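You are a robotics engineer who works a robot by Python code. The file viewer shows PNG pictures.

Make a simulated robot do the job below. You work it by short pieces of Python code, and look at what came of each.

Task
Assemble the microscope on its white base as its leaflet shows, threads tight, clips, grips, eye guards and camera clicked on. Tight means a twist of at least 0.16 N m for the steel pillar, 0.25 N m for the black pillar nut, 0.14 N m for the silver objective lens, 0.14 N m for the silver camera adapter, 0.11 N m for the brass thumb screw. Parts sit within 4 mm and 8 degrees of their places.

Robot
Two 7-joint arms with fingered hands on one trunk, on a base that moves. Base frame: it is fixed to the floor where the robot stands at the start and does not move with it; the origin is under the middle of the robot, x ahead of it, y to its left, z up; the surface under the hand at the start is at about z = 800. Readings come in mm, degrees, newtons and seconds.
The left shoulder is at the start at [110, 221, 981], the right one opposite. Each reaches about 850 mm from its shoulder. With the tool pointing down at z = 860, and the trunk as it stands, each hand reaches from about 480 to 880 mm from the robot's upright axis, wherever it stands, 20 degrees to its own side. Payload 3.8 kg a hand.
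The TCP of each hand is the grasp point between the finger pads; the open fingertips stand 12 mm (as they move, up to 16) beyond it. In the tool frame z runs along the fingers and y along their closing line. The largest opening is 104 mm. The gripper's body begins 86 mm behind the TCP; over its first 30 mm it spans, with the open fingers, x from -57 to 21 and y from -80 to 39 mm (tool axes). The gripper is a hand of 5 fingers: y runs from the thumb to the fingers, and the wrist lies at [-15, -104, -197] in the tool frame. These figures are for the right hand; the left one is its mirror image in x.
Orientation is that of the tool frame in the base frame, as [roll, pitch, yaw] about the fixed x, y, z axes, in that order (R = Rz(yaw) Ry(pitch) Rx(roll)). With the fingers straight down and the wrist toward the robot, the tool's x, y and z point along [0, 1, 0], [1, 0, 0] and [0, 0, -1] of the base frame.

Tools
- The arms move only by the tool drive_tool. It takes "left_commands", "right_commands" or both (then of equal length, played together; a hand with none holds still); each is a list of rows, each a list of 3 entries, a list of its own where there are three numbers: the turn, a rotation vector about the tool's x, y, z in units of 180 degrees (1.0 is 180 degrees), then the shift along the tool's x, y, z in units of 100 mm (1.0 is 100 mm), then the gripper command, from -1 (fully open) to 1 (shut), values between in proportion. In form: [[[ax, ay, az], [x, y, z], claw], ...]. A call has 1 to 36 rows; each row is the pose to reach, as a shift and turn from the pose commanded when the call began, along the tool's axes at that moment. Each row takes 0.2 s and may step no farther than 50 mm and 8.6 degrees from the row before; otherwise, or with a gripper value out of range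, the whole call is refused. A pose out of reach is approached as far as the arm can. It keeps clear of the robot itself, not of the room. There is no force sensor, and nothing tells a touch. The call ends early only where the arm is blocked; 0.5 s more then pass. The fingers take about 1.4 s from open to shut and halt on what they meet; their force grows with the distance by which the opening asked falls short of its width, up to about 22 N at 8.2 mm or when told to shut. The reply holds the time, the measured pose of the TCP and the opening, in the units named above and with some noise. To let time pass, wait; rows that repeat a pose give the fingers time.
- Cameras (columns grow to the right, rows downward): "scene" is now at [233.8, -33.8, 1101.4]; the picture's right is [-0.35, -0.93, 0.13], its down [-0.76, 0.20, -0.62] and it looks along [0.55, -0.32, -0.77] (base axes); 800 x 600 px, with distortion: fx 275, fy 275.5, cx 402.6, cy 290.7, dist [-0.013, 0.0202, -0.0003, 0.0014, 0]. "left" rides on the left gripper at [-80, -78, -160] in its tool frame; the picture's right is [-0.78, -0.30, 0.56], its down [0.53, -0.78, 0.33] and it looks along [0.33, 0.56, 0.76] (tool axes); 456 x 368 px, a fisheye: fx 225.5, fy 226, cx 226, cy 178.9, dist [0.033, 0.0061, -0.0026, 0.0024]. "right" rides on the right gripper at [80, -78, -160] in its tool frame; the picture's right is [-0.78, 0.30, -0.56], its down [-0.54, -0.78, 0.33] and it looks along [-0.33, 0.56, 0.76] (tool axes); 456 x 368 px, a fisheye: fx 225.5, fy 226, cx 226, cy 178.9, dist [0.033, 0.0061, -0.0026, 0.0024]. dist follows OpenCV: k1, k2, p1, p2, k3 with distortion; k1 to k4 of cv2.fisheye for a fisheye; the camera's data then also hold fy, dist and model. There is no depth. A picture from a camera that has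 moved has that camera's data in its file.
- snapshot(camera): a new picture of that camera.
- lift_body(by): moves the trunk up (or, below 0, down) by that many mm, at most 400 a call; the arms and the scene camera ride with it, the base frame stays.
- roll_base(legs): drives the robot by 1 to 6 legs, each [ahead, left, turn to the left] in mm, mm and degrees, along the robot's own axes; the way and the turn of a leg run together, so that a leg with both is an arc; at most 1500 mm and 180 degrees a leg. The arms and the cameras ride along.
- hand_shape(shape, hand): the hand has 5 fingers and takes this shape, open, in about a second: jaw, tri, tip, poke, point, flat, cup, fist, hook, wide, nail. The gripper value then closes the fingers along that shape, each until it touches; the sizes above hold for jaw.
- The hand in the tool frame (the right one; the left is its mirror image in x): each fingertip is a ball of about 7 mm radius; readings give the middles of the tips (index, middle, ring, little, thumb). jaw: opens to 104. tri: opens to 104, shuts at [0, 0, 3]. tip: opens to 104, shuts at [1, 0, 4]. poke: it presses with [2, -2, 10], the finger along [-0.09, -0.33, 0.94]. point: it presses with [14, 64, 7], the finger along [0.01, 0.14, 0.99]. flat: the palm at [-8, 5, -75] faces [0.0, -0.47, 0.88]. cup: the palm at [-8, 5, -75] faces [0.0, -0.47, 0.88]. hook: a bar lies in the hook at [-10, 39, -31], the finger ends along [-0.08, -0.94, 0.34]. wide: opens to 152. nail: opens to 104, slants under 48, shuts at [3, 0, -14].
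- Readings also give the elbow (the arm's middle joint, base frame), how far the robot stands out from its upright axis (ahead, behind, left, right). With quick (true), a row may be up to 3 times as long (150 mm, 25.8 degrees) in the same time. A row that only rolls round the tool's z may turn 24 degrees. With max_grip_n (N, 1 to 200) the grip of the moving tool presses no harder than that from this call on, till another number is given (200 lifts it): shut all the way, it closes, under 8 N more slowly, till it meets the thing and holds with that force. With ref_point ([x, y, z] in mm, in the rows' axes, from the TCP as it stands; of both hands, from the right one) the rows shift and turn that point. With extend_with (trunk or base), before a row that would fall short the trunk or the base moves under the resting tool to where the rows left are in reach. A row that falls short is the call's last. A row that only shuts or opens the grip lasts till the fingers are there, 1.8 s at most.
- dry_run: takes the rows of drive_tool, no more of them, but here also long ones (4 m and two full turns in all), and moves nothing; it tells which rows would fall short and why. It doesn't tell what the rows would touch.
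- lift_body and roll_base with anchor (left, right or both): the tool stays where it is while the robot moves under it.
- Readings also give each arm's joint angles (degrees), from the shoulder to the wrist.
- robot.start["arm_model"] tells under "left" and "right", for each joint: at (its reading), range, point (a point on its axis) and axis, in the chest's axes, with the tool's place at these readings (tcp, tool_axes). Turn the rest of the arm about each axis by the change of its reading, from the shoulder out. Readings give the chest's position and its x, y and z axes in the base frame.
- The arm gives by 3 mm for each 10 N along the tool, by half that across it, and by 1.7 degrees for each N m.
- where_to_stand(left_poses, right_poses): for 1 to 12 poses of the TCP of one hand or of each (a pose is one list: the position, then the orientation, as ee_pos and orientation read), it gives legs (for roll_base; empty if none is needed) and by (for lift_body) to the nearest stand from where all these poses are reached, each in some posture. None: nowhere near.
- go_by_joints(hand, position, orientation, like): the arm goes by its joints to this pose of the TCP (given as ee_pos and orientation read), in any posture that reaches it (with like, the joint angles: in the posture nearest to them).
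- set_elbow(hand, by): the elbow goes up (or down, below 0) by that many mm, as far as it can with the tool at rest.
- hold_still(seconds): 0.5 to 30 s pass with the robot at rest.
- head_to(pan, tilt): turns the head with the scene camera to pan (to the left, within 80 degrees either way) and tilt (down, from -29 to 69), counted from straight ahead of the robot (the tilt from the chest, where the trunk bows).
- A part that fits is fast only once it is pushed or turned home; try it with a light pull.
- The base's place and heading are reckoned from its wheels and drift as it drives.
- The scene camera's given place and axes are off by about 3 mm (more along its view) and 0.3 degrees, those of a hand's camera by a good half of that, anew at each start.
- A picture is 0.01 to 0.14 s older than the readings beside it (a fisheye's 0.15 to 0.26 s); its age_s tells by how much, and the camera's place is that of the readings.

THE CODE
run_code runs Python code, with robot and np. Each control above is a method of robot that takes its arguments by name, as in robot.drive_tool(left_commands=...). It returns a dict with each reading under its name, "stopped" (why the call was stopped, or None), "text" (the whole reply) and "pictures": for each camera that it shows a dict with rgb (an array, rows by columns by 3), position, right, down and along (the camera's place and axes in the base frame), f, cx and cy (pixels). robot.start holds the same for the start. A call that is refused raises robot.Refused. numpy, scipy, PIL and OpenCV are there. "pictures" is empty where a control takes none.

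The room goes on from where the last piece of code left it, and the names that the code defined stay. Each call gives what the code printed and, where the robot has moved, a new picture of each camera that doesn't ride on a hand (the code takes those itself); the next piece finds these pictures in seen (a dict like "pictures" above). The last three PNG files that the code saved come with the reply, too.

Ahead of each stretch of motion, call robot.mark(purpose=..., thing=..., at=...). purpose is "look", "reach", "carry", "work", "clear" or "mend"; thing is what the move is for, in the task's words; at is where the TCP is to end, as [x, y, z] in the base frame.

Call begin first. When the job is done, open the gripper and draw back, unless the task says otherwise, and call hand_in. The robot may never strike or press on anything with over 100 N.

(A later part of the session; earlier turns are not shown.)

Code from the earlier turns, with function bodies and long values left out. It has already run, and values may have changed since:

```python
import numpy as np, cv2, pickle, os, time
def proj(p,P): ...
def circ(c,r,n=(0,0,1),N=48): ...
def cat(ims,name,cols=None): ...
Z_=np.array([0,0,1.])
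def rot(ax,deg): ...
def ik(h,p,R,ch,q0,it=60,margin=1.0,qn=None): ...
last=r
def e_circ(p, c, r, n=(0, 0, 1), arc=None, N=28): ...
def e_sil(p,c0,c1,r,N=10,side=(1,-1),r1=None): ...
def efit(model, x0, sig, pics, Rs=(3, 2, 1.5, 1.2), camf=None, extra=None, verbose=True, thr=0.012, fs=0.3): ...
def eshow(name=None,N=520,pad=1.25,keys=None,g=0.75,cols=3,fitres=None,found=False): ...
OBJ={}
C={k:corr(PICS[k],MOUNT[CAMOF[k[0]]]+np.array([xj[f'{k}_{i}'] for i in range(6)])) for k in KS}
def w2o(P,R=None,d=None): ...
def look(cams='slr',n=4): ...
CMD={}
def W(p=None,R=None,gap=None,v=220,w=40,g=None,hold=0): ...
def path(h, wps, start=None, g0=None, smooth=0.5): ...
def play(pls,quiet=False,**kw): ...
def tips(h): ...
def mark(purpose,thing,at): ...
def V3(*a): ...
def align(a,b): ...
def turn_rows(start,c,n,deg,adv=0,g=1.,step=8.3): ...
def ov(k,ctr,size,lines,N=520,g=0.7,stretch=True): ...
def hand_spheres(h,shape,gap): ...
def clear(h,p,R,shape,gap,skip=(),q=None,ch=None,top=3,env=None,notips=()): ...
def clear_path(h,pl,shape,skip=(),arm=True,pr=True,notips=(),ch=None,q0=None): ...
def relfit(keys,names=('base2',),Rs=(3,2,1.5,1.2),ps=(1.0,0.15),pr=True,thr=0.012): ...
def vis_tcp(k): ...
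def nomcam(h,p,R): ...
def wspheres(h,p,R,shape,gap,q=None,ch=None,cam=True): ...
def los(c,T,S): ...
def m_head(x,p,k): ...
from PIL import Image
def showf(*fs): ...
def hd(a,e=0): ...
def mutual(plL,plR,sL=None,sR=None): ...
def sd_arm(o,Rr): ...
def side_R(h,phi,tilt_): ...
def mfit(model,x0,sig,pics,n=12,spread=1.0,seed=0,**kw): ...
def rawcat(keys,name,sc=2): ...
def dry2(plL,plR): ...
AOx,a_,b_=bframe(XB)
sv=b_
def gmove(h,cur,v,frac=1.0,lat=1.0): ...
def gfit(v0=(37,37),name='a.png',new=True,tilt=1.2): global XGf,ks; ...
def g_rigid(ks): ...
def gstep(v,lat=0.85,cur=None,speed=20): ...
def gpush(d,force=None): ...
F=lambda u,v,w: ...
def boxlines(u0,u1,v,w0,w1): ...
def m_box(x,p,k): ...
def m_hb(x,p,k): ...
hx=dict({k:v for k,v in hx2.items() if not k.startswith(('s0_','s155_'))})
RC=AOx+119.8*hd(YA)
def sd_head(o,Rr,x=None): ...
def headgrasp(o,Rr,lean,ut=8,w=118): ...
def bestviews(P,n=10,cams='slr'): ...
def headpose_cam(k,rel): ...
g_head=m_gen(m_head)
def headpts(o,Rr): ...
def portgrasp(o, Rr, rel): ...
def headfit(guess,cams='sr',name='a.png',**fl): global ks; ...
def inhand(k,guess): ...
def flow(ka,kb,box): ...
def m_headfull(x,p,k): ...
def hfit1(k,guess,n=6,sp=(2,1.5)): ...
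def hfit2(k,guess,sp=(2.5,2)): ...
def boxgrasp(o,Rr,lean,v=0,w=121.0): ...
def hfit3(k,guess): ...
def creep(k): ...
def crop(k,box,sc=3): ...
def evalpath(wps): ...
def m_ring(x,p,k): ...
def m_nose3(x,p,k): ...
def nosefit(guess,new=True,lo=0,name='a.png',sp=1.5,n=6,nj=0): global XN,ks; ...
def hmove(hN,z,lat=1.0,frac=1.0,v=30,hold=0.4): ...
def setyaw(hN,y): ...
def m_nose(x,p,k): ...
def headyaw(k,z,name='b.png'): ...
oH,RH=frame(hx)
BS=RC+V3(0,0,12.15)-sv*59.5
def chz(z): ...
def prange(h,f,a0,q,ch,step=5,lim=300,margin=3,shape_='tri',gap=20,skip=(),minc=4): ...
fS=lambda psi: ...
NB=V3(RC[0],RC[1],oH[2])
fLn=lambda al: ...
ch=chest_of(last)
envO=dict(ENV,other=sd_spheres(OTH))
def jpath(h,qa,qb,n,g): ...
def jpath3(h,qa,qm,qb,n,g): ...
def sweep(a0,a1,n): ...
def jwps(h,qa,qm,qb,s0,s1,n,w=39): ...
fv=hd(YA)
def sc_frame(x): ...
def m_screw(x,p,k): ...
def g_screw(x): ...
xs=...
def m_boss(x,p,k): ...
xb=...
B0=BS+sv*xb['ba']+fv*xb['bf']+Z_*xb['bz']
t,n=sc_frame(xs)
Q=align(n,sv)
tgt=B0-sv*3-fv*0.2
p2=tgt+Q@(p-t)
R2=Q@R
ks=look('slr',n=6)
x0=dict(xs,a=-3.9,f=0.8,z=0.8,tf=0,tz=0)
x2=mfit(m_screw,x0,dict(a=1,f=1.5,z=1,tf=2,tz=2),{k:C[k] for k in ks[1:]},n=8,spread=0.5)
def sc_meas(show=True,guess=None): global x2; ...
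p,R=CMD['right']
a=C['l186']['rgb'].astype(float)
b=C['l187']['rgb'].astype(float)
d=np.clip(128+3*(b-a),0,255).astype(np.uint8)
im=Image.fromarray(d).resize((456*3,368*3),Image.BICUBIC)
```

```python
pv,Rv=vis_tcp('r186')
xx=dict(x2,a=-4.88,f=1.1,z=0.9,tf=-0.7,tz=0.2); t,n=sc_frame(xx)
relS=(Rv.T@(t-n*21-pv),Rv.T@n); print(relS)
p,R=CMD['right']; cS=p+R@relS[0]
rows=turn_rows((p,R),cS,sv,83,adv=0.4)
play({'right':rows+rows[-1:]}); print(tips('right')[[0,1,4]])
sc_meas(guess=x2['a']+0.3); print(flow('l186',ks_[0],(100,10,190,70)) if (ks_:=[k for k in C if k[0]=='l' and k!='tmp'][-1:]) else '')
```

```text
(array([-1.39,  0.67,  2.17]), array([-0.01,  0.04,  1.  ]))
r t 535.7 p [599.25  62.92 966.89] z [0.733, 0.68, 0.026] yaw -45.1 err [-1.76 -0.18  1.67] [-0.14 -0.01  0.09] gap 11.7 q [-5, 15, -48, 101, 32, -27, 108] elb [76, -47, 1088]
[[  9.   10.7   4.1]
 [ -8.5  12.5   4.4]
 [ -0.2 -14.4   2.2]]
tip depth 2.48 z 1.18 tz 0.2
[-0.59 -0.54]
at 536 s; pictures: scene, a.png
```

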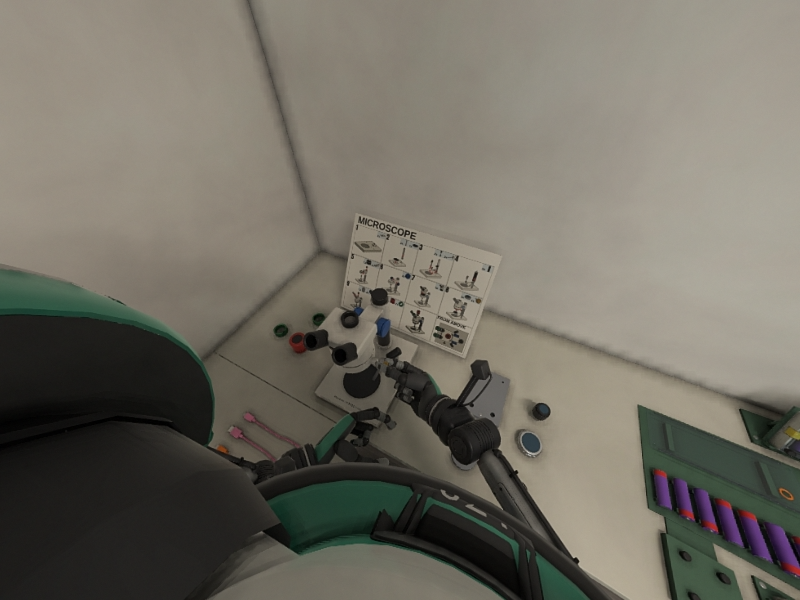

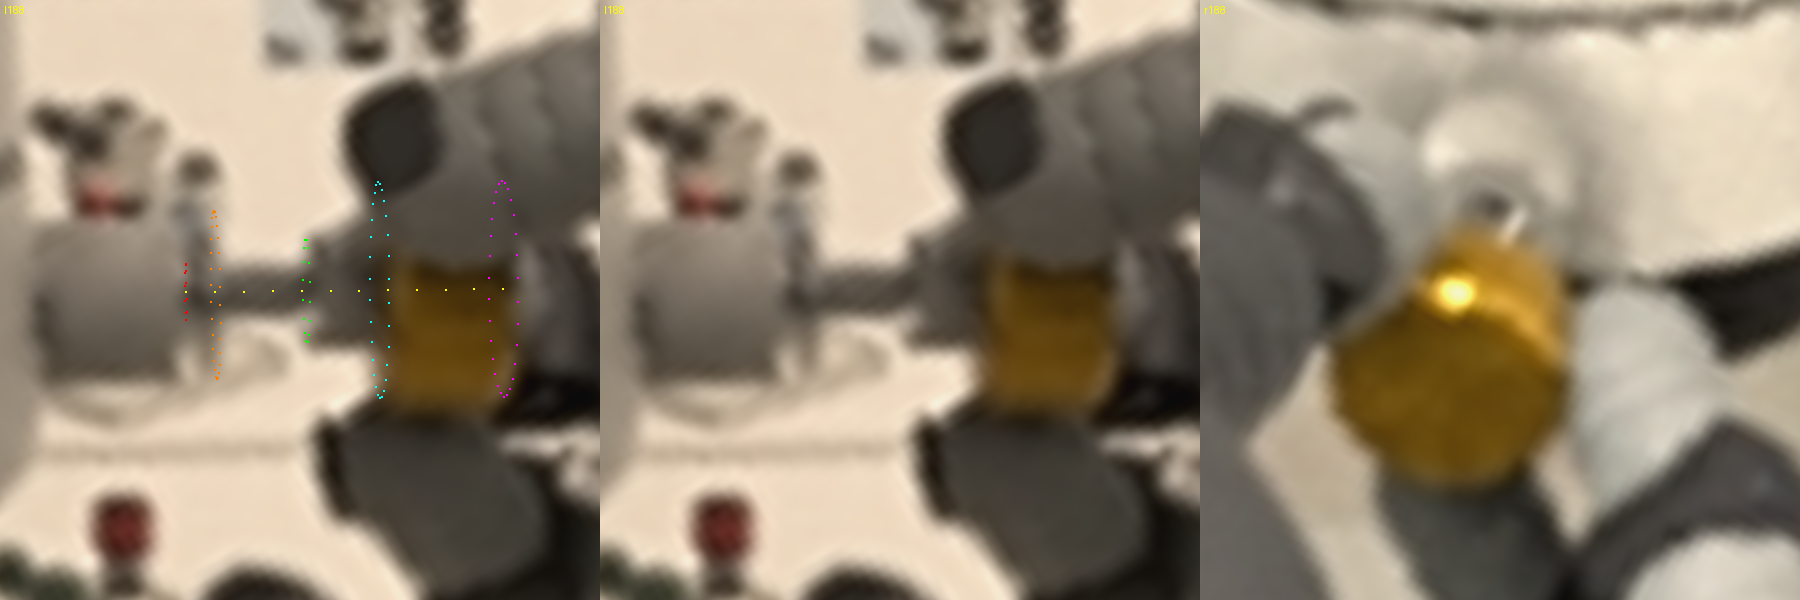

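```python
def m_rn(x,p,k):
    c=RC+sv*x['da']+fv*x['df']+Z_*x['dz']; nb=c+Z_*(NB[2]-RC[2])
    E=[e_sil(p,c+Z_*3,c+Z_*21,x['Ro'],N=8,side=x.get('s1',(1,-1))), e_sil(p,c+Z_*27,c+Z_*45,46,N=6,side=x.get('s2',(1,-1))),
       e_sil(p,nb+Z_*2,nb+Z_*10,x['rn'],N=5), e_circ(p,c,x['Ro'],arc=(-50,50),N=24), e_circ(p,nb,x['rn'],arc=(-60,60),N=24)]
    return E
relfit(['l187','l188'],names=('base2','sleeve','lampL','lampR'))
for k in ('l185','l186','l187','l188'):
    xr=efit(m_rn,dict(da=0,df=0,dz=0,Ro=47.1,rn=38),dict(da=2,dz=1),{k:C[k]})
ims=eshow(None,N=600)
ims+= [ov(k,BS,36,[],N=600,g=1.0) for k in ('l186','l187','l188')]
ims+=[ov('r188',BS,36,[],N=600,g=1.0)]
ks=look('s',n=6); relfit(ks,names=('base2','holder','ep2','cam')); ims+=[ov(ks[0],BS,60,[],N=600,g=1.0)]
cat(ims,'a.png',3)
print(flow('s186',ks[0],(300,305,362,368)),flow('s185','s186',(300,305,362,368)))
```

```text
l187 [ 1.59  1.85 -2.25 -0.2  -0.04  0.05] n 168 / 258 med 0.18
l188 [ 1.62  1.86 -1.78 -0.17 -0.06  0.02] n 161 / 258 med 0.18
da=0.11±0.08 dz=0.20±0.08
   {'l185': (53, 62, 0.21)}
da=0.01±0.08 dz=0.27±0.08
   {'l186': (53, 62, 0.26)}
da=0.79±0.07 dz=-0.30±0.09
   {'l187': (52, 62, 0.24)}
da=1.56±0.08 dz=0.13±0.09
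   {'l188': (52, 62, 0.25)}
s189 [-0.33  0.33  0.4   0.04  0.01  0.04] n 167 / 269 med 0.17
[-0.52 -0.16] [ 0.02 -0.02]
at 536 s; pictures: a.png
```

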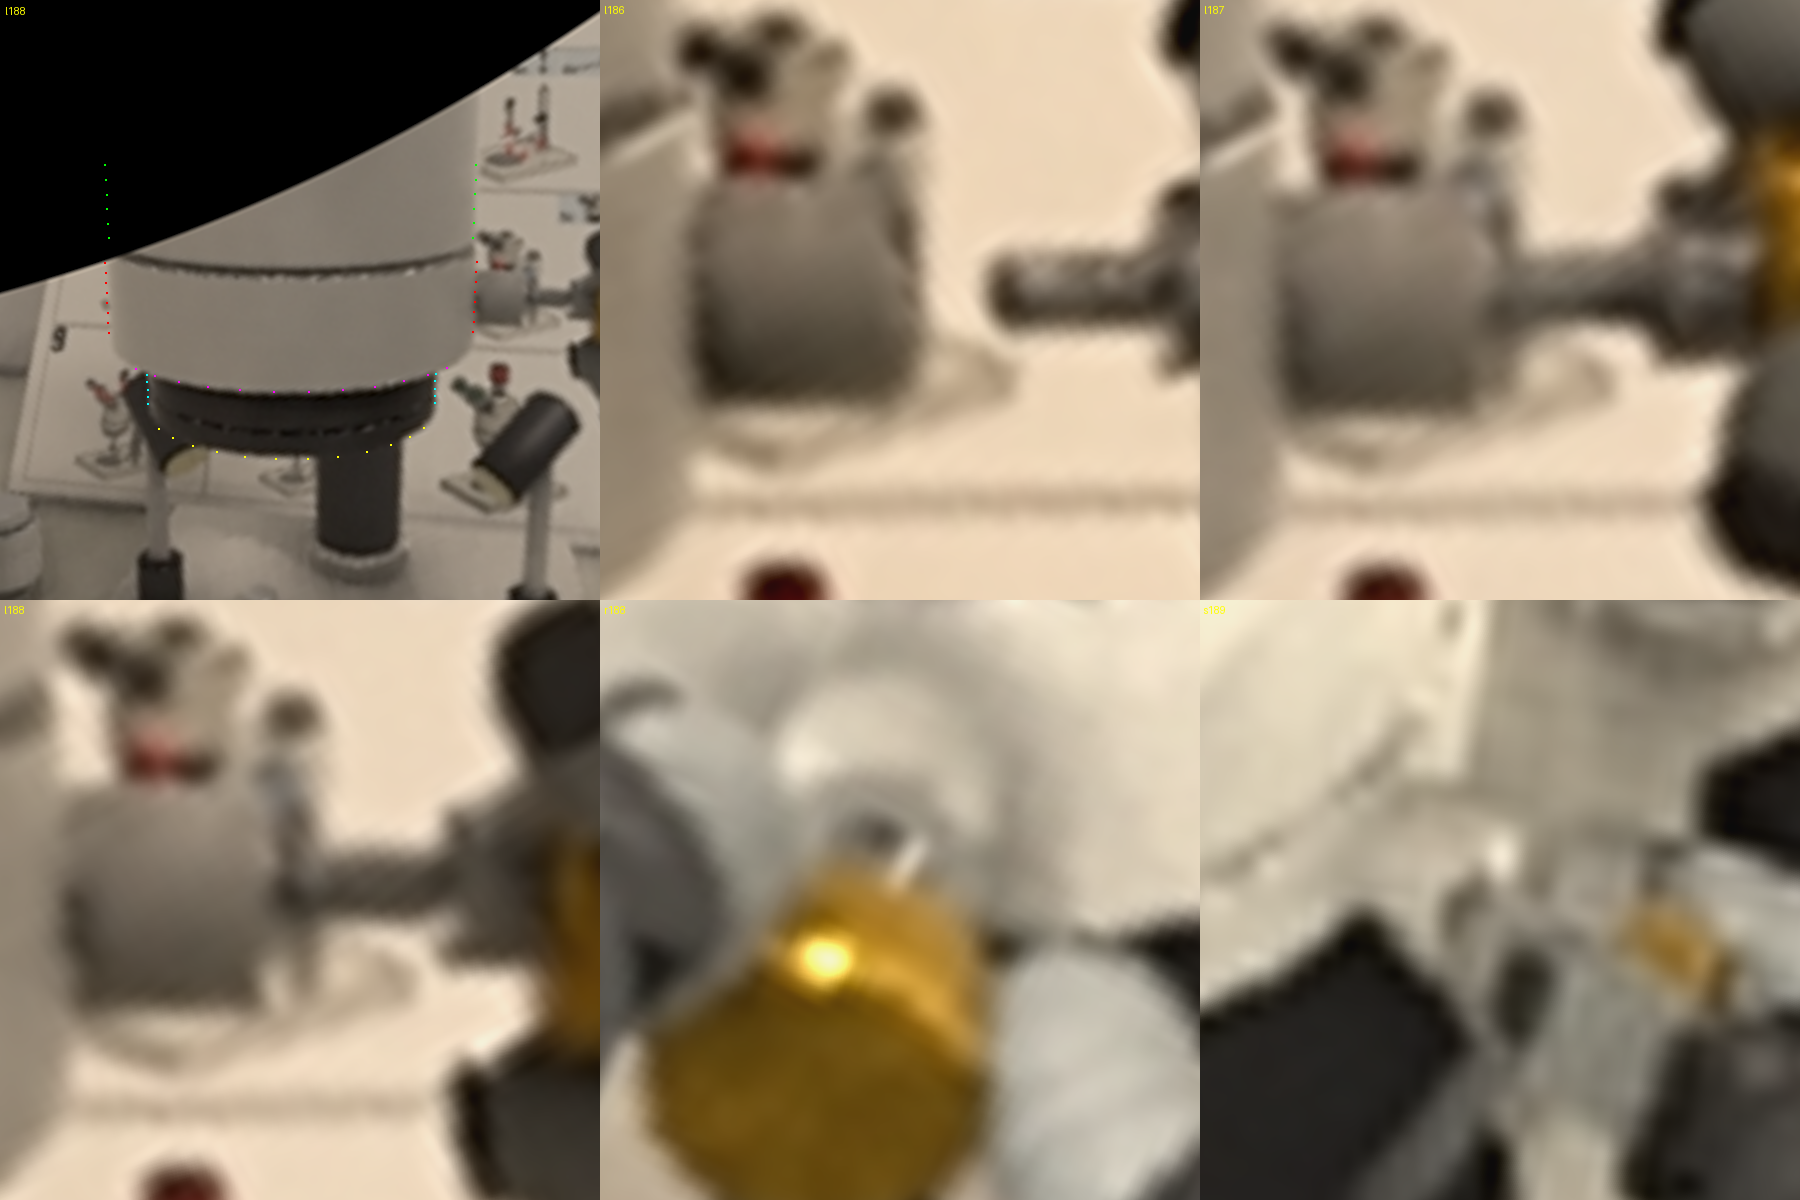

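```python
print(tips('left'))
showf(sd_arm); showf(hand_spheres)
print(OBJ['base2'][1])
def tips_nom(h,gap):
    s=1 if h=='right' else -1
    return np.array([[8.6*s,gap/2+7,3.5],[-8.6*s,gap/2+7,3.5],[0,-gap/2-8,3]])
RCn=RC+sv*1.55
for al in (100,110,118,125):
  for tl in (0,10):
    R=side_R('left',al-180,tl)
    T=tips_nom('left',100)
    p=RCn+Z_*12+hd(46)*(47.1+7)-R@T[:2].mean(0)
    cam=nomcam('left',p,R); S=wspheres('left',p,R,'tri',100,cam=False)
    q,e=ik('left',*w2o(p,R),ch,np.array(last['left_joint angles']),80,margin=3)
    print(al,tl,p.round(),'cam',cam['position'].round(),proj(cam,BS[None]).round(),'los',round(los(cam['position'],BS-sv*5,S),1),clear('left',p,R,'tri',100,q=q,env=envO,top=4),clear('left',p,R,'tri',100,q=q,env=envO,top=2,notips=('arm','head')),q.round(),round(e,1))
```

```text
[[ -9.3  33.    4.4]
 [  9.2  32.9   4.1]
 [ 25.2  -7.5 -56. ]
 [ 35.9  -7.8 -62.5]
 [  0.9 -34.1   3.2]]
sd_arm (o, Rr) :: F={return (o+(Rr@V3(u,v,w)))}; c=F(120.3,0,12); n=Rr[(:,2)]; ring={d=(P-c); h=(d@n); r=np.linalg.norm((d-(h[(:,None)]*n)),axis=1); q=np.stack([(np.abs((r-42.5))-4.5),(np.abs(h)-12)],1); return (np.linalg.norm(np.maximum(q,0),axis=1)+np.minimum(q.max(1),0))}; return sd_union(sd_cyl(F(0,0,0),F(0,0,60),22.3),sd_box(F(45,0,27),Rr,V3(26,20,27)),sd_cyl(F(46,-35,31),F(46,35,31),3),ring,sd_cyl(F(120,45,12),F(120,55,12),7)) 

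hand_spheres (h, shape, gap) :: f=((gap-16)/88.0); L={return ((np.array(a,float)*(1-f))+(np.array(b,float)*f))}; hy=((gap/2)+7); S=[]; N=[]; add={S.extend(o); N.extend(([nm]*len(o))); return None}; xi=dict('tip', 'nail', 'tri')['1', '1', '8.7'].get(shape,6); add('index',chain([(13, 28, -77),L(((xi+2),28,-30),((xi+2),43,-32)),L((xi,25,-9),(xi,54,-12))],[]+(10, 9.5, 8.5))); add('tipI',chain([L((xi,25,-9),(xi,54,-12)),(xi,hy,3.5)],[8.5,7],2)[1:]); add('thumb',chain([(5, -30, -92),L((3, -33, -52),(2, -44, -47)),L((1, -26, -18),(0, -55, -14))],[]+(15, 12, 9.5))); add('tipT',chain([L((1, -26, -18),(0, -55, -14)),(0,(-hy-1),2.5)],[9.5,7],2)[1:]); if_false(shape in ('tip', 'nail'))>530; add('middle',chain([]+((-8, 29, -80), (-9, 22, -36), (-9, -2, -38), (-9, -8, -55)),[]+(10, 9.5, 8.5, 7))); >722; @530; if_false(shape=='tri')>546; >548; @546; @548; xm=-11; add('middle',chain([(-8, 29, -80),L((-9, 43, -35),(-9, 60, -39)),L((xm,29,-9),(xm,63,-12))],[]+(10, 9.5, 8.5))); add('tipM',chain([L((xm,29,-9),(xm,63,-12)),(xm,hy,4)],[8.5,7],2)[1:]); @722; if_false(shape in ('jaw', 'wide'))>912; add('ring',chain([(-29, 26, -78),L((-29, 40, -35),(-29, 58, -40)),L((-28, 28, -11),(-28, 62, -15)),(-28,(hy+1),0)],[]+(10, 9.5, 8.5, 7))); add('little',chain([(-48, 21, -73),L((-46, 32, -42),(-46, 45, -48)),(-43,(hy+1),(-12-(7*f)))],[]+(10, 9, 7))); >1004; @912; add('ring',chain([]+((-29, 26, -78), (-28, 22, -34), (-26, -2, -38), (-25, -7, -55)),[]+(10, 9.5, 8.5, 7))); add('little',chain([]+((-48, 21, -73), (-43, 16, -36), (-39, -4, -42), (-36, -9, -57)),[]+(10, 9, 8, 7))); @1004; @1008; x0=next(((10, 2), (-6, -9), (-24, -20), (-44, -32)))#0; x1=#1; add('palm',chain([(x0,18,-84),((((x0+x1)/2)-1),-16,-100),(x1,-48,-119)],[]+(14, 15, 16),3)); >1008; @1106; ((10, 2), (-6, -9), (-24, -20), (-44, -32)); add('wrist',chain([(-15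, -61, -139),(-15, -80, -165)],[33,35],2)); add('wrist',[np.array([]+(-15, -104, -197, 40.0))]); add('cam',(chain([(15, -85, -160),(70, -88, -172)],[8,7],3)+[np.array([]+(84, -86, -172, 26.0))])); S=np.array(S,float); if_false(h=='left')>1416; S[(:,0)]=(S[(:,0)]*=-1); @1416; return (S,np.array(N)) 

{'x': 683.1942205523419, 'y': 88.3425260725583, 'z': 821.7748551318002, 'yaw': -46.58490164083788, 'L': 235.4678055055541, 'W': 180.67465418162104, 'su': -37.55959402270853, 'sr': 47.454426098963125, 'lu': 30.5084239628218, 'lv': 68.09194717991039, 'lr': 4.605515532418764, 'pu': 82.78005032407785, 'br': 21.3, 'bh': 10, 'rec': 0}
100 0 [641. 150. 964.] cam [ 537.  295. 1044.] [[277. 263.]] los 16.2 [(1.3, 'arm', 'tipM'), (4.3, 'head', 'tipI'), (43.4, 'other', 'tipT'), (51.0, 'gripL', 'tipI')] [(7.3, 'arm', 'index'), (9.6, 'head', 'index')] [  0.  65. -82. 103.  92.  82.  51.] 0.0
100 10 [641. 150. 965.] cam [ 539.  278. 1072.] [[285. 258.]] los 24.1 [(0.8, 'arm', 'tipI'), (3.7, 'head', 'tipI'), (43.4, 'other', 'tipT'), (49.6, 'gripL', 'tipI')] [(6.0, 'arm', 'index'), (7.7, 'head', 'index')] [ -0.  70. -81. 112.  99.  77.  41.] 0.0
110 0 [643. 141. 964.] cam [ 515.  264. 1044.] [[274. 272.]] los 10.7 [(1.4, 'arm', 'tipM'), (4.3, 'head', 'tipI'), (24.4, 'other', 'tipT'), (33.6, 'tboss', 'tipT')] [(4.9, 'arm', 'index'), (7.3, 'head', 'index')] [ -2.  59. -78. 104.  98.  88.  44.] 0.0
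110 10 [643. 141. 965.] cam [ 521.  249. 1072.] [[281. 268.]] los 16.9 [(1.0, 'arm', 'tipI'), (3.9, 'head', 'tipI'), (24.4, 'other', 'tipT'), (33.6, 'tboss', 'tipT')] [(3.8, 'arm', 'index'), (5.5, 'head', 'index')] [ -3.  64. -78. 113. 106.  83.  34.] 0.0
118 0 [646. 133. 964.] cam [ 502.  238. 1044.] [[270. 278.]] los 6.4 [(1.5, 'arm', 'tipM'), (4.3, 'head', 'tipI'), (12.1, 'other', 'tipT'), (18.4, 'tboss', 'tipT')] [(2.8, 'arm', 'index'), (5.4, 'head', 'index')] [ -3.  54. -75. 104. 103.  92.  39.] 0.0
118 10 [646. 133. 965.] cam [ 510.  223. 1072.] [[275. 275.]] los 10.7 [(1.0, 'arm', 'tipI'), (3.2, 'head', 'tipI'), (12.1, 'other', 'tipT'), (18.4, 'tboss', 'tipT')] [(1.9, 'arm', 'index'), (3.6, 'head', 'index')] [ -4.  59. -75. 113. 110.  89.  29.] 0.0
125 0 [649. 127. 964.] cam [ 494.  213. 1044.] [[264. 282.]] los 2.5 [(0.7, 'arm', 'tipI'), (3.5, 'head', 'index'), (4.7, 'tboss', 'tipT'), (8.0, 'other', 'tipT')] [(0.9, 'arm', 'index'), (3.5, 'head', 'index')] [ -4.  49. -73. 103. 105.  96.  35.] 0.0
125 10 [649. 127. 965.] cam [ 503.  200. 1072.] [[267. 280.]] los 4.8 [(-0.1, 'arm', 'index'), (1.5, 'head', 'index'), (4.7, 'tboss', 'tipT'), (8.0, 'other', 'tipT')] [(-0.1, 'arm', 'index'), (1.5, 'head', 'index')] [ -4.  53. -72. 112. 113.  93.  25.] 0.0
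at 536 s; pictures: none, as the robot has not moved
```

```python
STG=V3(683.194,88.343,0)+hd(-46.585)*(-37.56); STG[2]=RC[2]; print(STG,(RCn-STG)@sv)
RLs=side_R('left',108-180,3); T=tips_nom('left',100)
pLs=RCn+Z_*12+hd(46)*(47.1+7)-RLs@T[:2].mean(0)
pa=pLs+sv*5
plL=path('left',[W(V3(520,160,935),side_R('left',-100,12),gap=80,v=150),W(pa-RLs[:,2]*55+sv*10,RLs,gap=100,v=150),W(pa+sv*4-RLs[:,2]*12,v=90),W(pa,v=50,hold=0.4)],smooth=0.5)
p,R=CMD['right']; cS=p+R@relS[0]
a=[(p-sv*4,R,1.0),(p-sv*9,R,1.0)]
plR=a+turn_rows(a[-1][:2],cS-sv*9,sv,-98,adv=0)
clear_path('left',plL,'tri'); clear_path('right',plR,'tri'); mutual(plL,plR); dry2(plL,plR)
```

```text
[657.38 115.63 952.43] 3.8215683869773347
left clear [(6.4, 'arm', 'tipI', 13), (8.7, 'head', 'tipI', 13), (37.3, 'tboss', 'tipT', 13), (43.3, 'base', 'little', 0), (51.9, 'gripL', 'tipI', 13)] ik 0.1 rows 16
right clear [(12.7, 'tboss', 'tipM', 0), (17.2, 'arm', 'tipM', 0), (28.6, 'head', 'tipT', 0), (34.4, 'riser', 'wrist', 15), (42.4, 'desk', 'wrist', 15)] ik 0.1 rows 16
mutual (42.6, 0, (np.int64(8), np.int64(50)))
dry2: every row is in reach
at 536 s; pictures: scene
```

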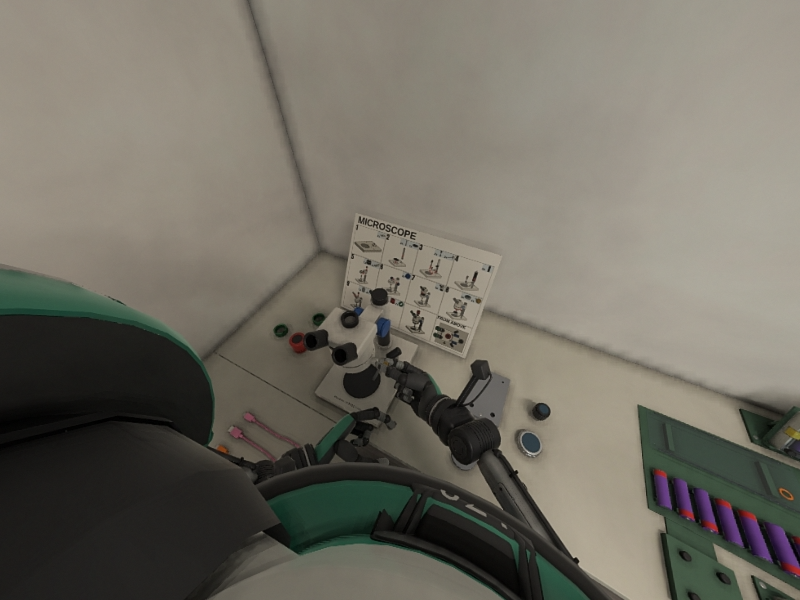

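```python
play({'right':[(p-sv*2,R,1.0),(p-sv*3.5,R,1.0),(p-sv*3.5,R,1.0),(p-sv*3.5,R,1.0)]})
ks=sc_meas(guess=-1.5)
xr=efit(m_rn,dict(da=1,df=0,dz=0,Ro=47.1,rn=38),dict(da=2,dz=1),{ks[0]:C[ks[0]]})
```

```text
r t 536.6 p [595.86  61.41 965.69] z [0.733, 0.68, 0.026] yaw -45.1 err [-2.57  0.66  0.47] [-0.14 -0.01  0.09] gap 11.8 q [-5, 15, -48, 101, 32, -27, 108] elb [74, -48, 1085]
tip depth -0.03 z 1.60 tz 0.2
da=1.55±0.08 dz=0.31±0.09
   {'l190': (52, 62, 0.24)}
at 537 s; pictures: scene, a.png
```

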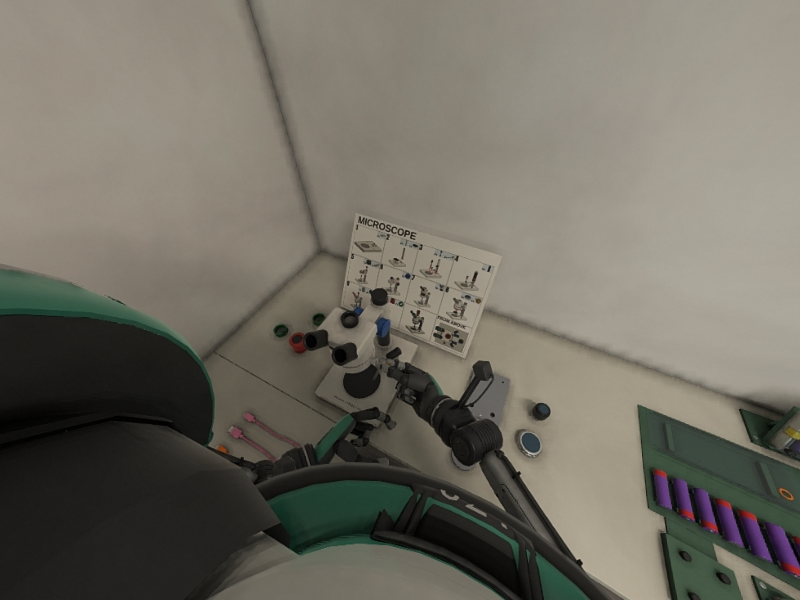

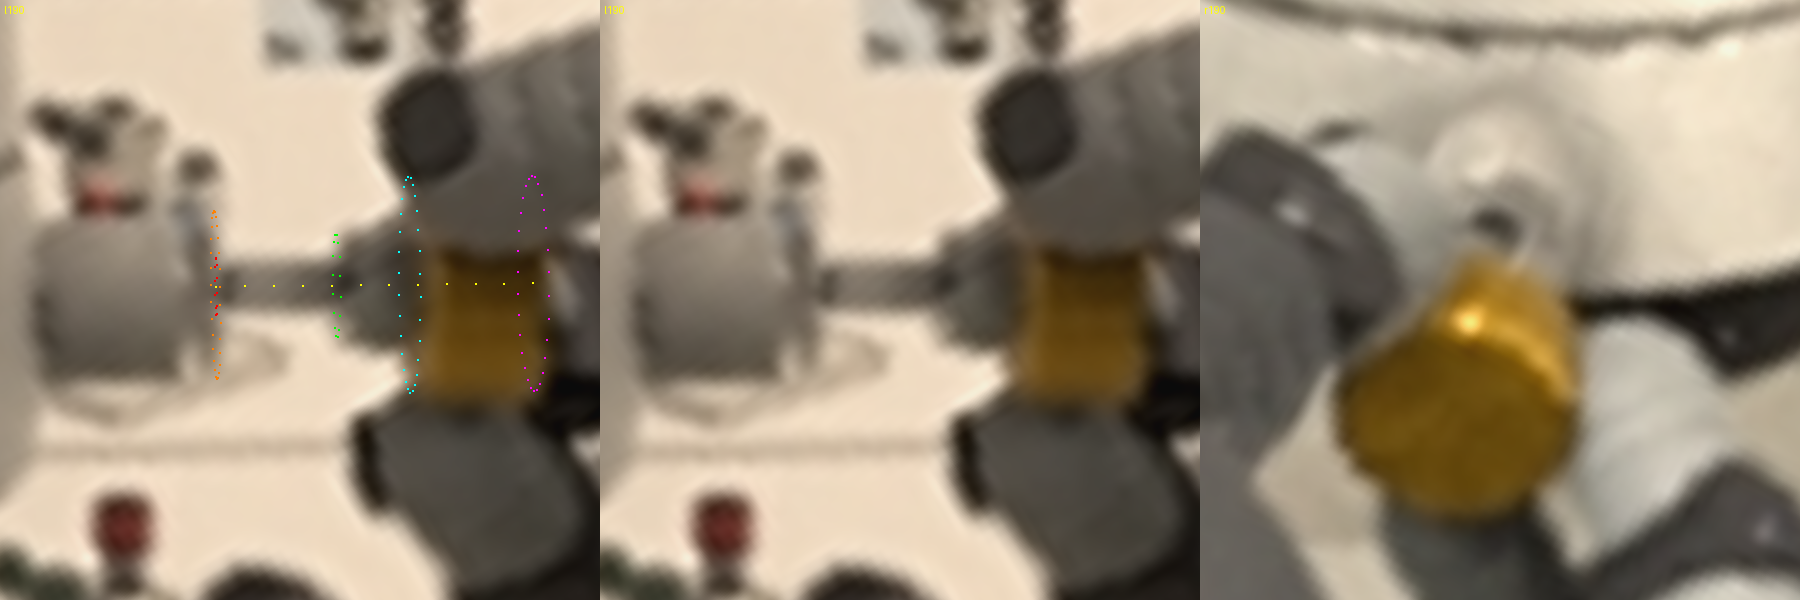

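```python
a=[(p-sv*6-Z_*0.3,R,1.0),(p-sv*9-Z_*0.5,R,1.0)]
plR=a+turn_rows(a[-1][:2],cS-sv*9-Z_*0.5,sv,-98,adv=0)
mark('mend','focus arm',pLs)
play({'left':plL,'right':plR})
ks=look('slr',n=6); print(ks); relfit(ks[1:],names=('base2','sleeve','lampL','lampR')); relfit(ks[:1],names=('base2','holder','ep2','cam'))
print(vis_tcp(ks[2])[0]-CMD['right'][0],vis_tcp(ks[1])[0]-CMD['left'][0],tips('left')[[0,1,4]],flow('s189',ks[0],(300,305,362,368)))
rawcat(ks[1:],'lr.png',2)
cat([ov(k,BS-sv*8,50,[circ(B0+sv*1.55,7,sv,30)],N=600,g=1.0) for k in ks],'a.png',3)
```

```text
l t 540.3 p [645.01 144.97 963.39] z [0.309, -0.95, -0.052] yaw 18.0 err [-1.34 -1.04 -1.23] [-0.11  0.29  0.01] gap 97.6 q [-1, 62, -80, 107, 100, 85, 43] elb [593, 488, 1213]
r t 540.3 p [590.86  60.68 965.49] z [0.723, 0.691, -0.009] yaw -45.8 err [-2.08  2.08  1.55] [ 0.08 -0.09 -0.2 ] gap 11.5 q [5, 6, -53, 59, -2, 58, 62] elb [142, -48, 1085]
['s191', 'l191', 'r191']
l191 [ 0.1  -0.53 -1.6  -0.12  0.03  0.  ] n 88 / 258 med 0.21
r191 [-0.21  0.4  -0.33 -0.29  0.21  0.17] n 138 / 258 med 0.21
s191 [-0.36  0.1   0.36  0.04  0.02  0.06] n 182 / 269 med 0.14
[-2.14  0.26  1.37] [-1.51  0.68 -0.82] [[ -8.7  56.6   2.6]
 [  8.5  56.8   4.2]
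 [  0.  -58.2   1.8]] [-0.04  0.11]
at 540 s; pictures: scene, lr.png, a.png
```

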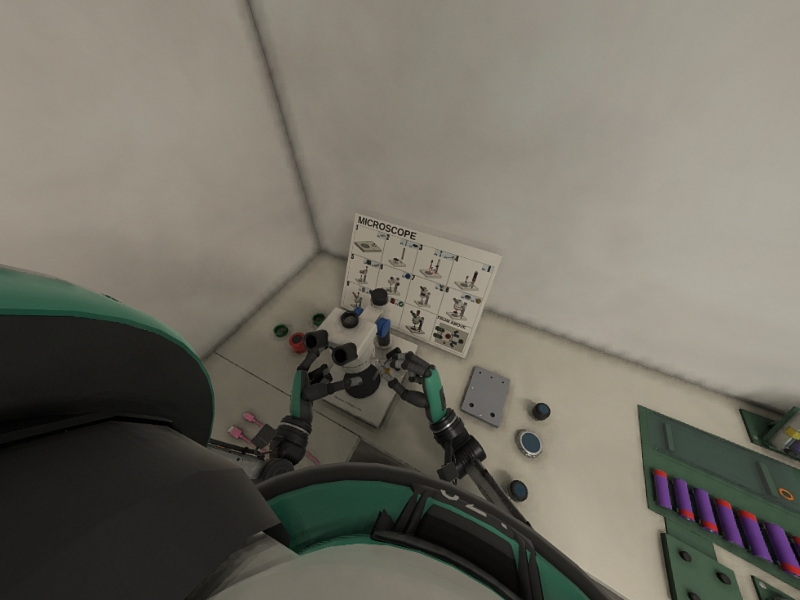

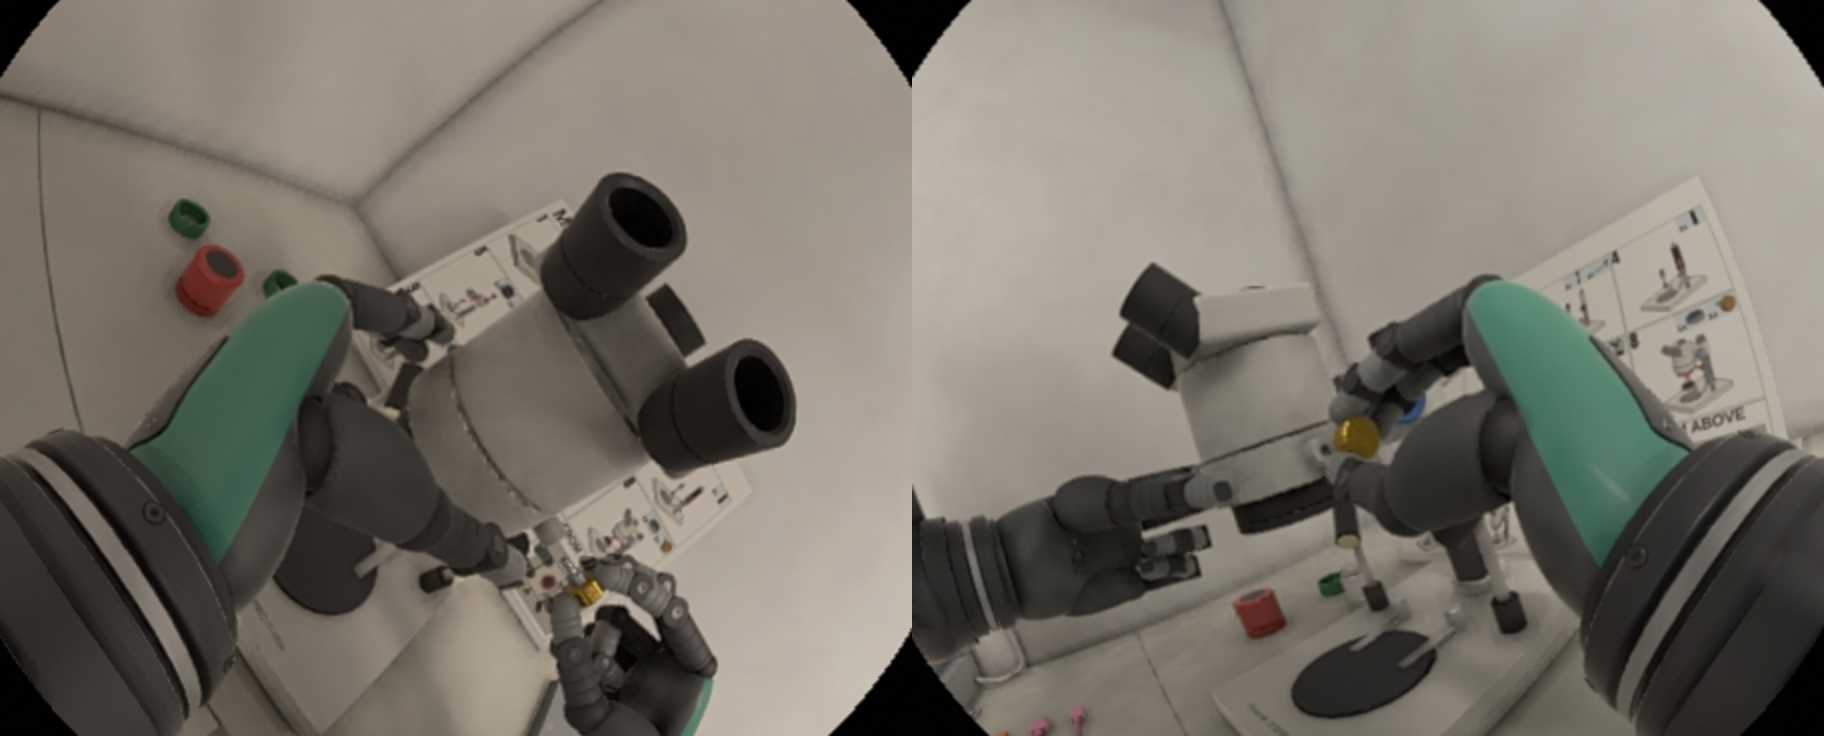

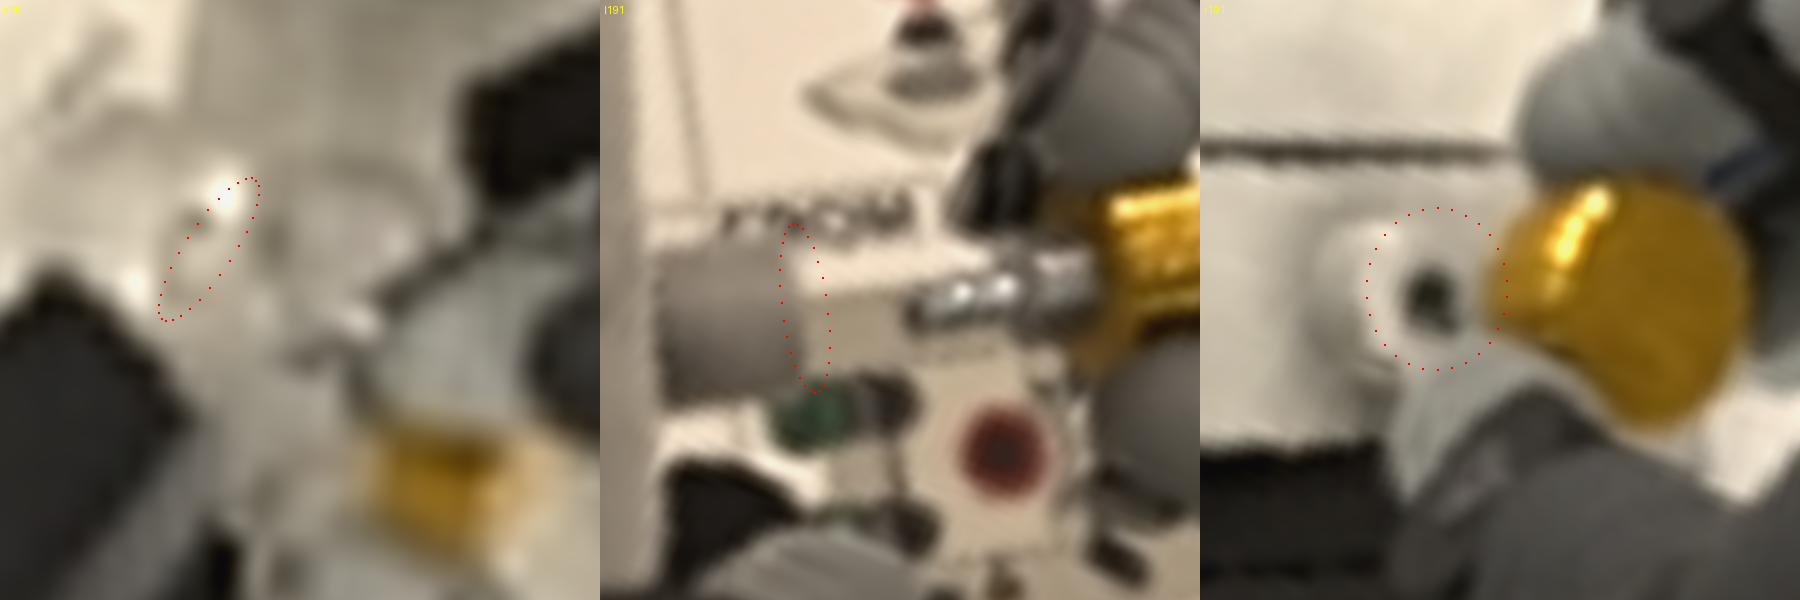

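```python
def ring_da(k):
    return efit(m_rn,dict(da=ring_da.last,df=0,dz=0.2,Ro=47.1,rn=38),dict(da=2,dz=0.5),{k:C[k]},verbose=False)
pL,RL=CMD['left']
play({'left':path('left',[W(pL-sv*7,v=14,hold=0.4)],smooth=0.2)})
ks=look('sr',n=4); print(ks,tips('left')[[0,1,4]])
BOXS=(302,308,360,366)
print('scene',flow('s191',ks[0],BOXS),'r',flow('r191',ks[1],(98,125,175,200)),'base in r',flow('r191',ks[1],(180,300,300,360)))
TUB=RC+fv*55+Z_*110
for k in ('s191','r191'): print(k,proj(C[k],(TUB-sv*1.0*175/120)[None])-proj(C[k],TUB[None]))
```

```text
l t 541.6 p [641.73 142.25 964.29] z [0.31, -0.949, -0.05] yaw 18.1 err [ 0.54  0.96 -0.33] [-0.22  0.28  0.11] gap 97.7 q [-1, 62, -80, 107, 100, 86, 42] elb [589, 483, 1210]
['s192', 'r192'] [[ -8.7  56.6   2.6]
 [  8.9  57.3   2.5]
 [  0.  -58.2   1.8]]
scene [0.29 0.35] r [ 0.63 -0.08] base in r [0.13 0.59]
s191 [[0.66 0.32]]
r191 [[ 0.17 -0.48]]
at 542 s; pictures: scene
```

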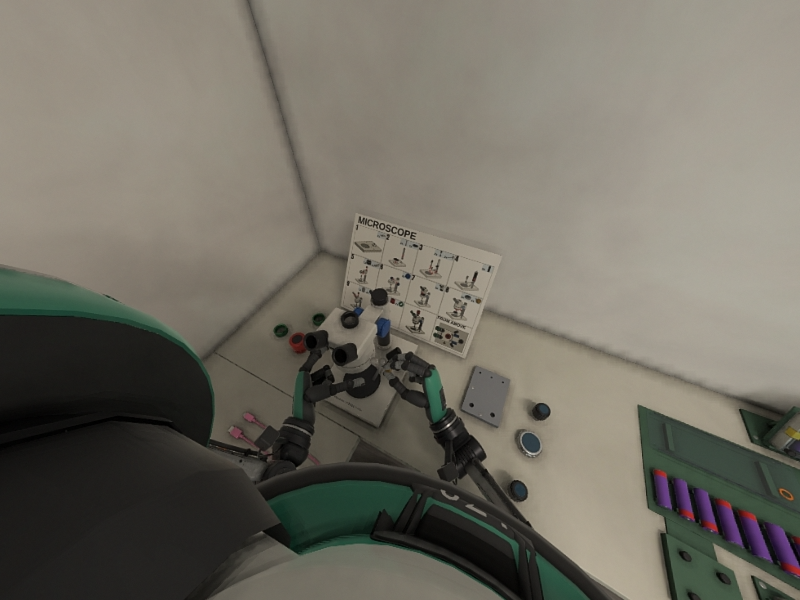

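```python
print({k:(round(float(v),2) if isinstance(v,(float,np.floating)) else v) for k,v in hx.items()}); showf(m_head); showf(headyaw); print(oH,RH)
cat([ov(k,RC+Z_*110+fv*20,190,g_head(hx,C[k],k) if False else [],N=600) for k in ('s186','s192')],'a.png')
```

```text
{'x': 659.13, 'y': 116.77, 'z': 933.13, 'yaw': 133.0, 'nr': 37.96, 'nh': 45.61, 'br': 45.98, 'tu': 63.65, 'tv': 32.06, 'tz': 139.57, 'te': 45, 'tr': 16.95, 'ti': 11.81, 'pu': -12.18, 'pz': 139.36, 'ph': 13.11, 'pr': 16.97, 'pi': 12.24, 'tx': 0, 'ty': 0, 'ports30': 0, 'u0': -31.13, 'u1': 41.09, 'bv': 49.17, 'w0': 98.34, 'w1': 125.23, 'noser': 0, 'bodyr': 0, 'ports': 0, 'nj': 44.03}
m_head (x, p, k) :: o=frame(x)#0; Rr=#1; F={return (o+(Rr@V3(u,v,w)))}; a=Rr.T#0; b=#1; n=#2; te=np.radians(x['te']); d=((a*np.cos(te))+(n*np.sin(te))); E=[]; on={return x.get((s+k),x.get((s+k[0]),x.get(s,1)))}; if_false(on('nose'))>420; E=(E+=[e_circ(p,F(0,0),x['nr'],n,arc='near',N=30),e_sil(p,F(0,0,2),F(0,0,x.get('nv',14)),x['nr'],N=4)]); @420; if_false(on('body'))>508; E=(E+=[e_circ(p,F(0,0,x['nh']),x['br'],n,arc=(-45, 45),N=24)]); @508; if_false(on('tubes'))>832; @538; s=next((1, -1)); c=F(x['tu'],(s*x['tv']),x['tz']); E=(E+=[e_sil(p,(c-(d*2)),(c-(d*20)),x['tr'],N=6)]); if_false(((p['position']-c)@d)>0)>784; if_false(on('bore'))>768; >770; @768; @770; E=([e_circ(p,c,x['tr'],d,arc='far',N=24)]+=([e_circ(p,c,x['ti'],d,N=16)]+[])); >538; @784; E=(E+=[e_circ(p,c,x['tr'],d,arc='near',N=24)]); >538; @828; E; @832; if_false(on('port'))>1040; c=F(x['pu'],0,x['pz']); if_false(on('bore'))>1028; >1030; @1028; @1030; E=([e_circ(p,c,x['pr'],n,arc='far',N=24),e_circ(p,(c-(n*x['ph'])),x['pr'],n,arc='near',N=20)]+=([e_circ(p,c,x['pi'],n,N=16)]+[])); @1040; return E 

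headyaw (k, z, name='b.png') :: cf={return dict(C[kk],position=(C[kk]['position']+V3(x['cx'],x['cy'],x['cz'])))}; x=mfit(m_head,dict(hx,x=RC[0],y=RC[1],z=z,yaw=132.5,tx=0,ty=0,cx=0,cy=0,cz=0),dict(yaw=1.5,cx=2,cy=2,cz=2),{k,C[k]},n=6,spread=0.7,Rs=(4, 2, 1.2),camf=cf); eshow(name,N=700); return x 

[659.13 116.77 933.13] [[-0.68 -0.73  0.  ]
 [ 0.73 -0.68  0.  ]
 [ 0.    0.    1.  ]]
at 542 s; pictures: a.png
```

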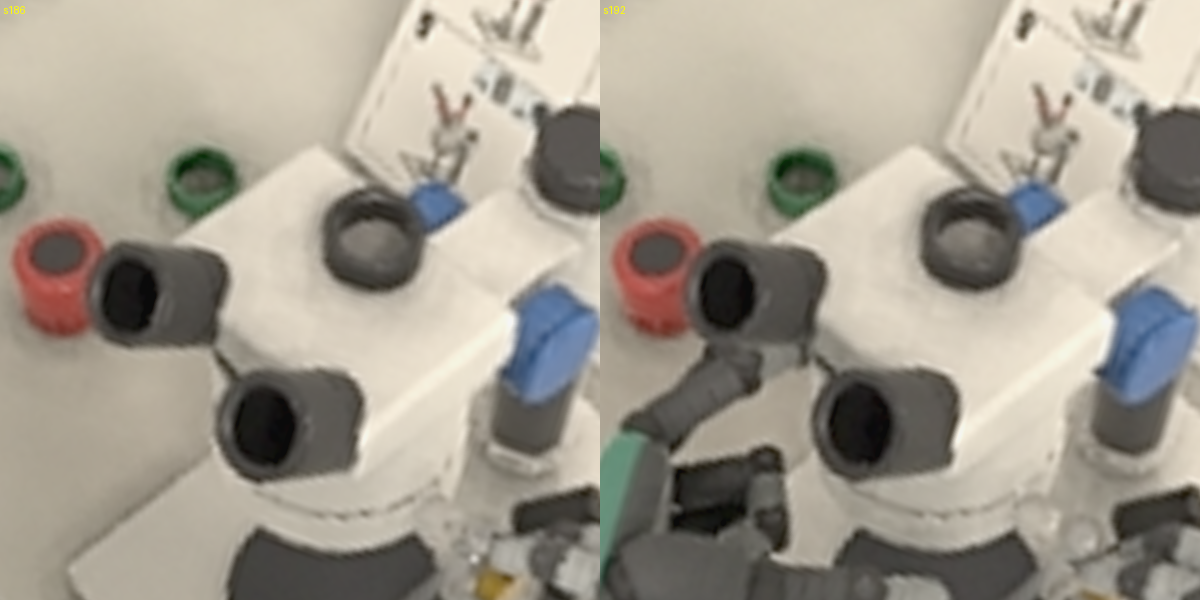

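```python
PIL_=V3(AOx[0],AOx[1],0)
hx0=dict(hx)
def m_sw(x,p,k):
    th=-np.degrees(x['da']/120.0)
    o=PIL_+rot(Z_,th)@(V3(hx0['x'],hx0['y'],0)-PIL_)
    return m_head(dict(hx0,x=o[0]+x['df']*fv[0],y=o[1]+x['df']*fv[1],yaw=hx0['yaw']+th+x['dy'],nose=0,body=0),p,k)
def swing(k,da=0,free=('da',)):
    if k[0]=='s': C[k]=dict(C[k],**{q:C['s186'][q] for q in ('position','right','down','along')})
    x=efit(m_sw,dict(da=da,df=SW0['df'],dy=SW0['dy']),{q:2 for q in free},{k:C[k]},verbose=False)
    return x
SW0=dict(df=0,dy=0)
x=swing('s186',0,('da','df','dy')); print(x); SW0=x
for k in ('s181','s185','s186','s189','s191','s192'): print(k,round(swing(k,0.5)['da']-SW0['da'],2))
```

```text
{'da': np.float64(0.4590659062023444), 'df': np.float64(0.008514950568398023), 'dy': np.float64(0.21755461303106716)}
s181 -0.22
s185 -0.02
s186 0.0
s189 1.06
s191 1.03
s192 0.45
at 542 s; pictures: none, as the robot has not moved
```

```python
pL,RL=CMD['left']
play({'left':path('left',[W(pL-sv*3,v=10,hold=0.5)],smooth=0.2)})
ks=look('slr',n=6); print(ks,tips('left')[[0,1,4]])
print(swing(ks[0],-2,('da','df','dy')),swing(ks[0],-2)['da']-SW0['da'])
relfit(ks[1:],names=('base2','sleeve','lampL','lampR'))
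print(flow('s191',ks[0],(330,395,385,428)))
cat([ov(k,BS-sv*8,50,[],N=600,g=1.0) for k in ks],'a.png',3)
```

```text
l t 542.7 p [639.54 140.04 964.99] z [0.312, -0.949, -0.05] yaw 18.2 err [0.57 0.77 0.37] [-0.22  0.28  0.21] gap 101.4 q [-1, 61, -80, 107, 100, 86, 42] elb [589, 488, 1207]
['s193', 'l193', 'r193'] [[ -7.9  57.9   2.6]
 [  9.3  59.1   3.3]
 [  0.  -58.2   1.8]]
{'da': np.float64(-0.22650785888431835), 'df': np.float64(0.5743319387360313), 'dy': np.float64(0.036294769741636076)} -0.5198061555648711
l193 [-0.58  0.37 -1.47 -0.15  0.09  0.02] n 81 / 258 med 0.18
r193 [-1.07  0.11  1.29 -0.03  0.04  0.02] n 140 / 258 med 0.22
[0.23 0.09]
at 543 s; pictures: scene, a.png
```

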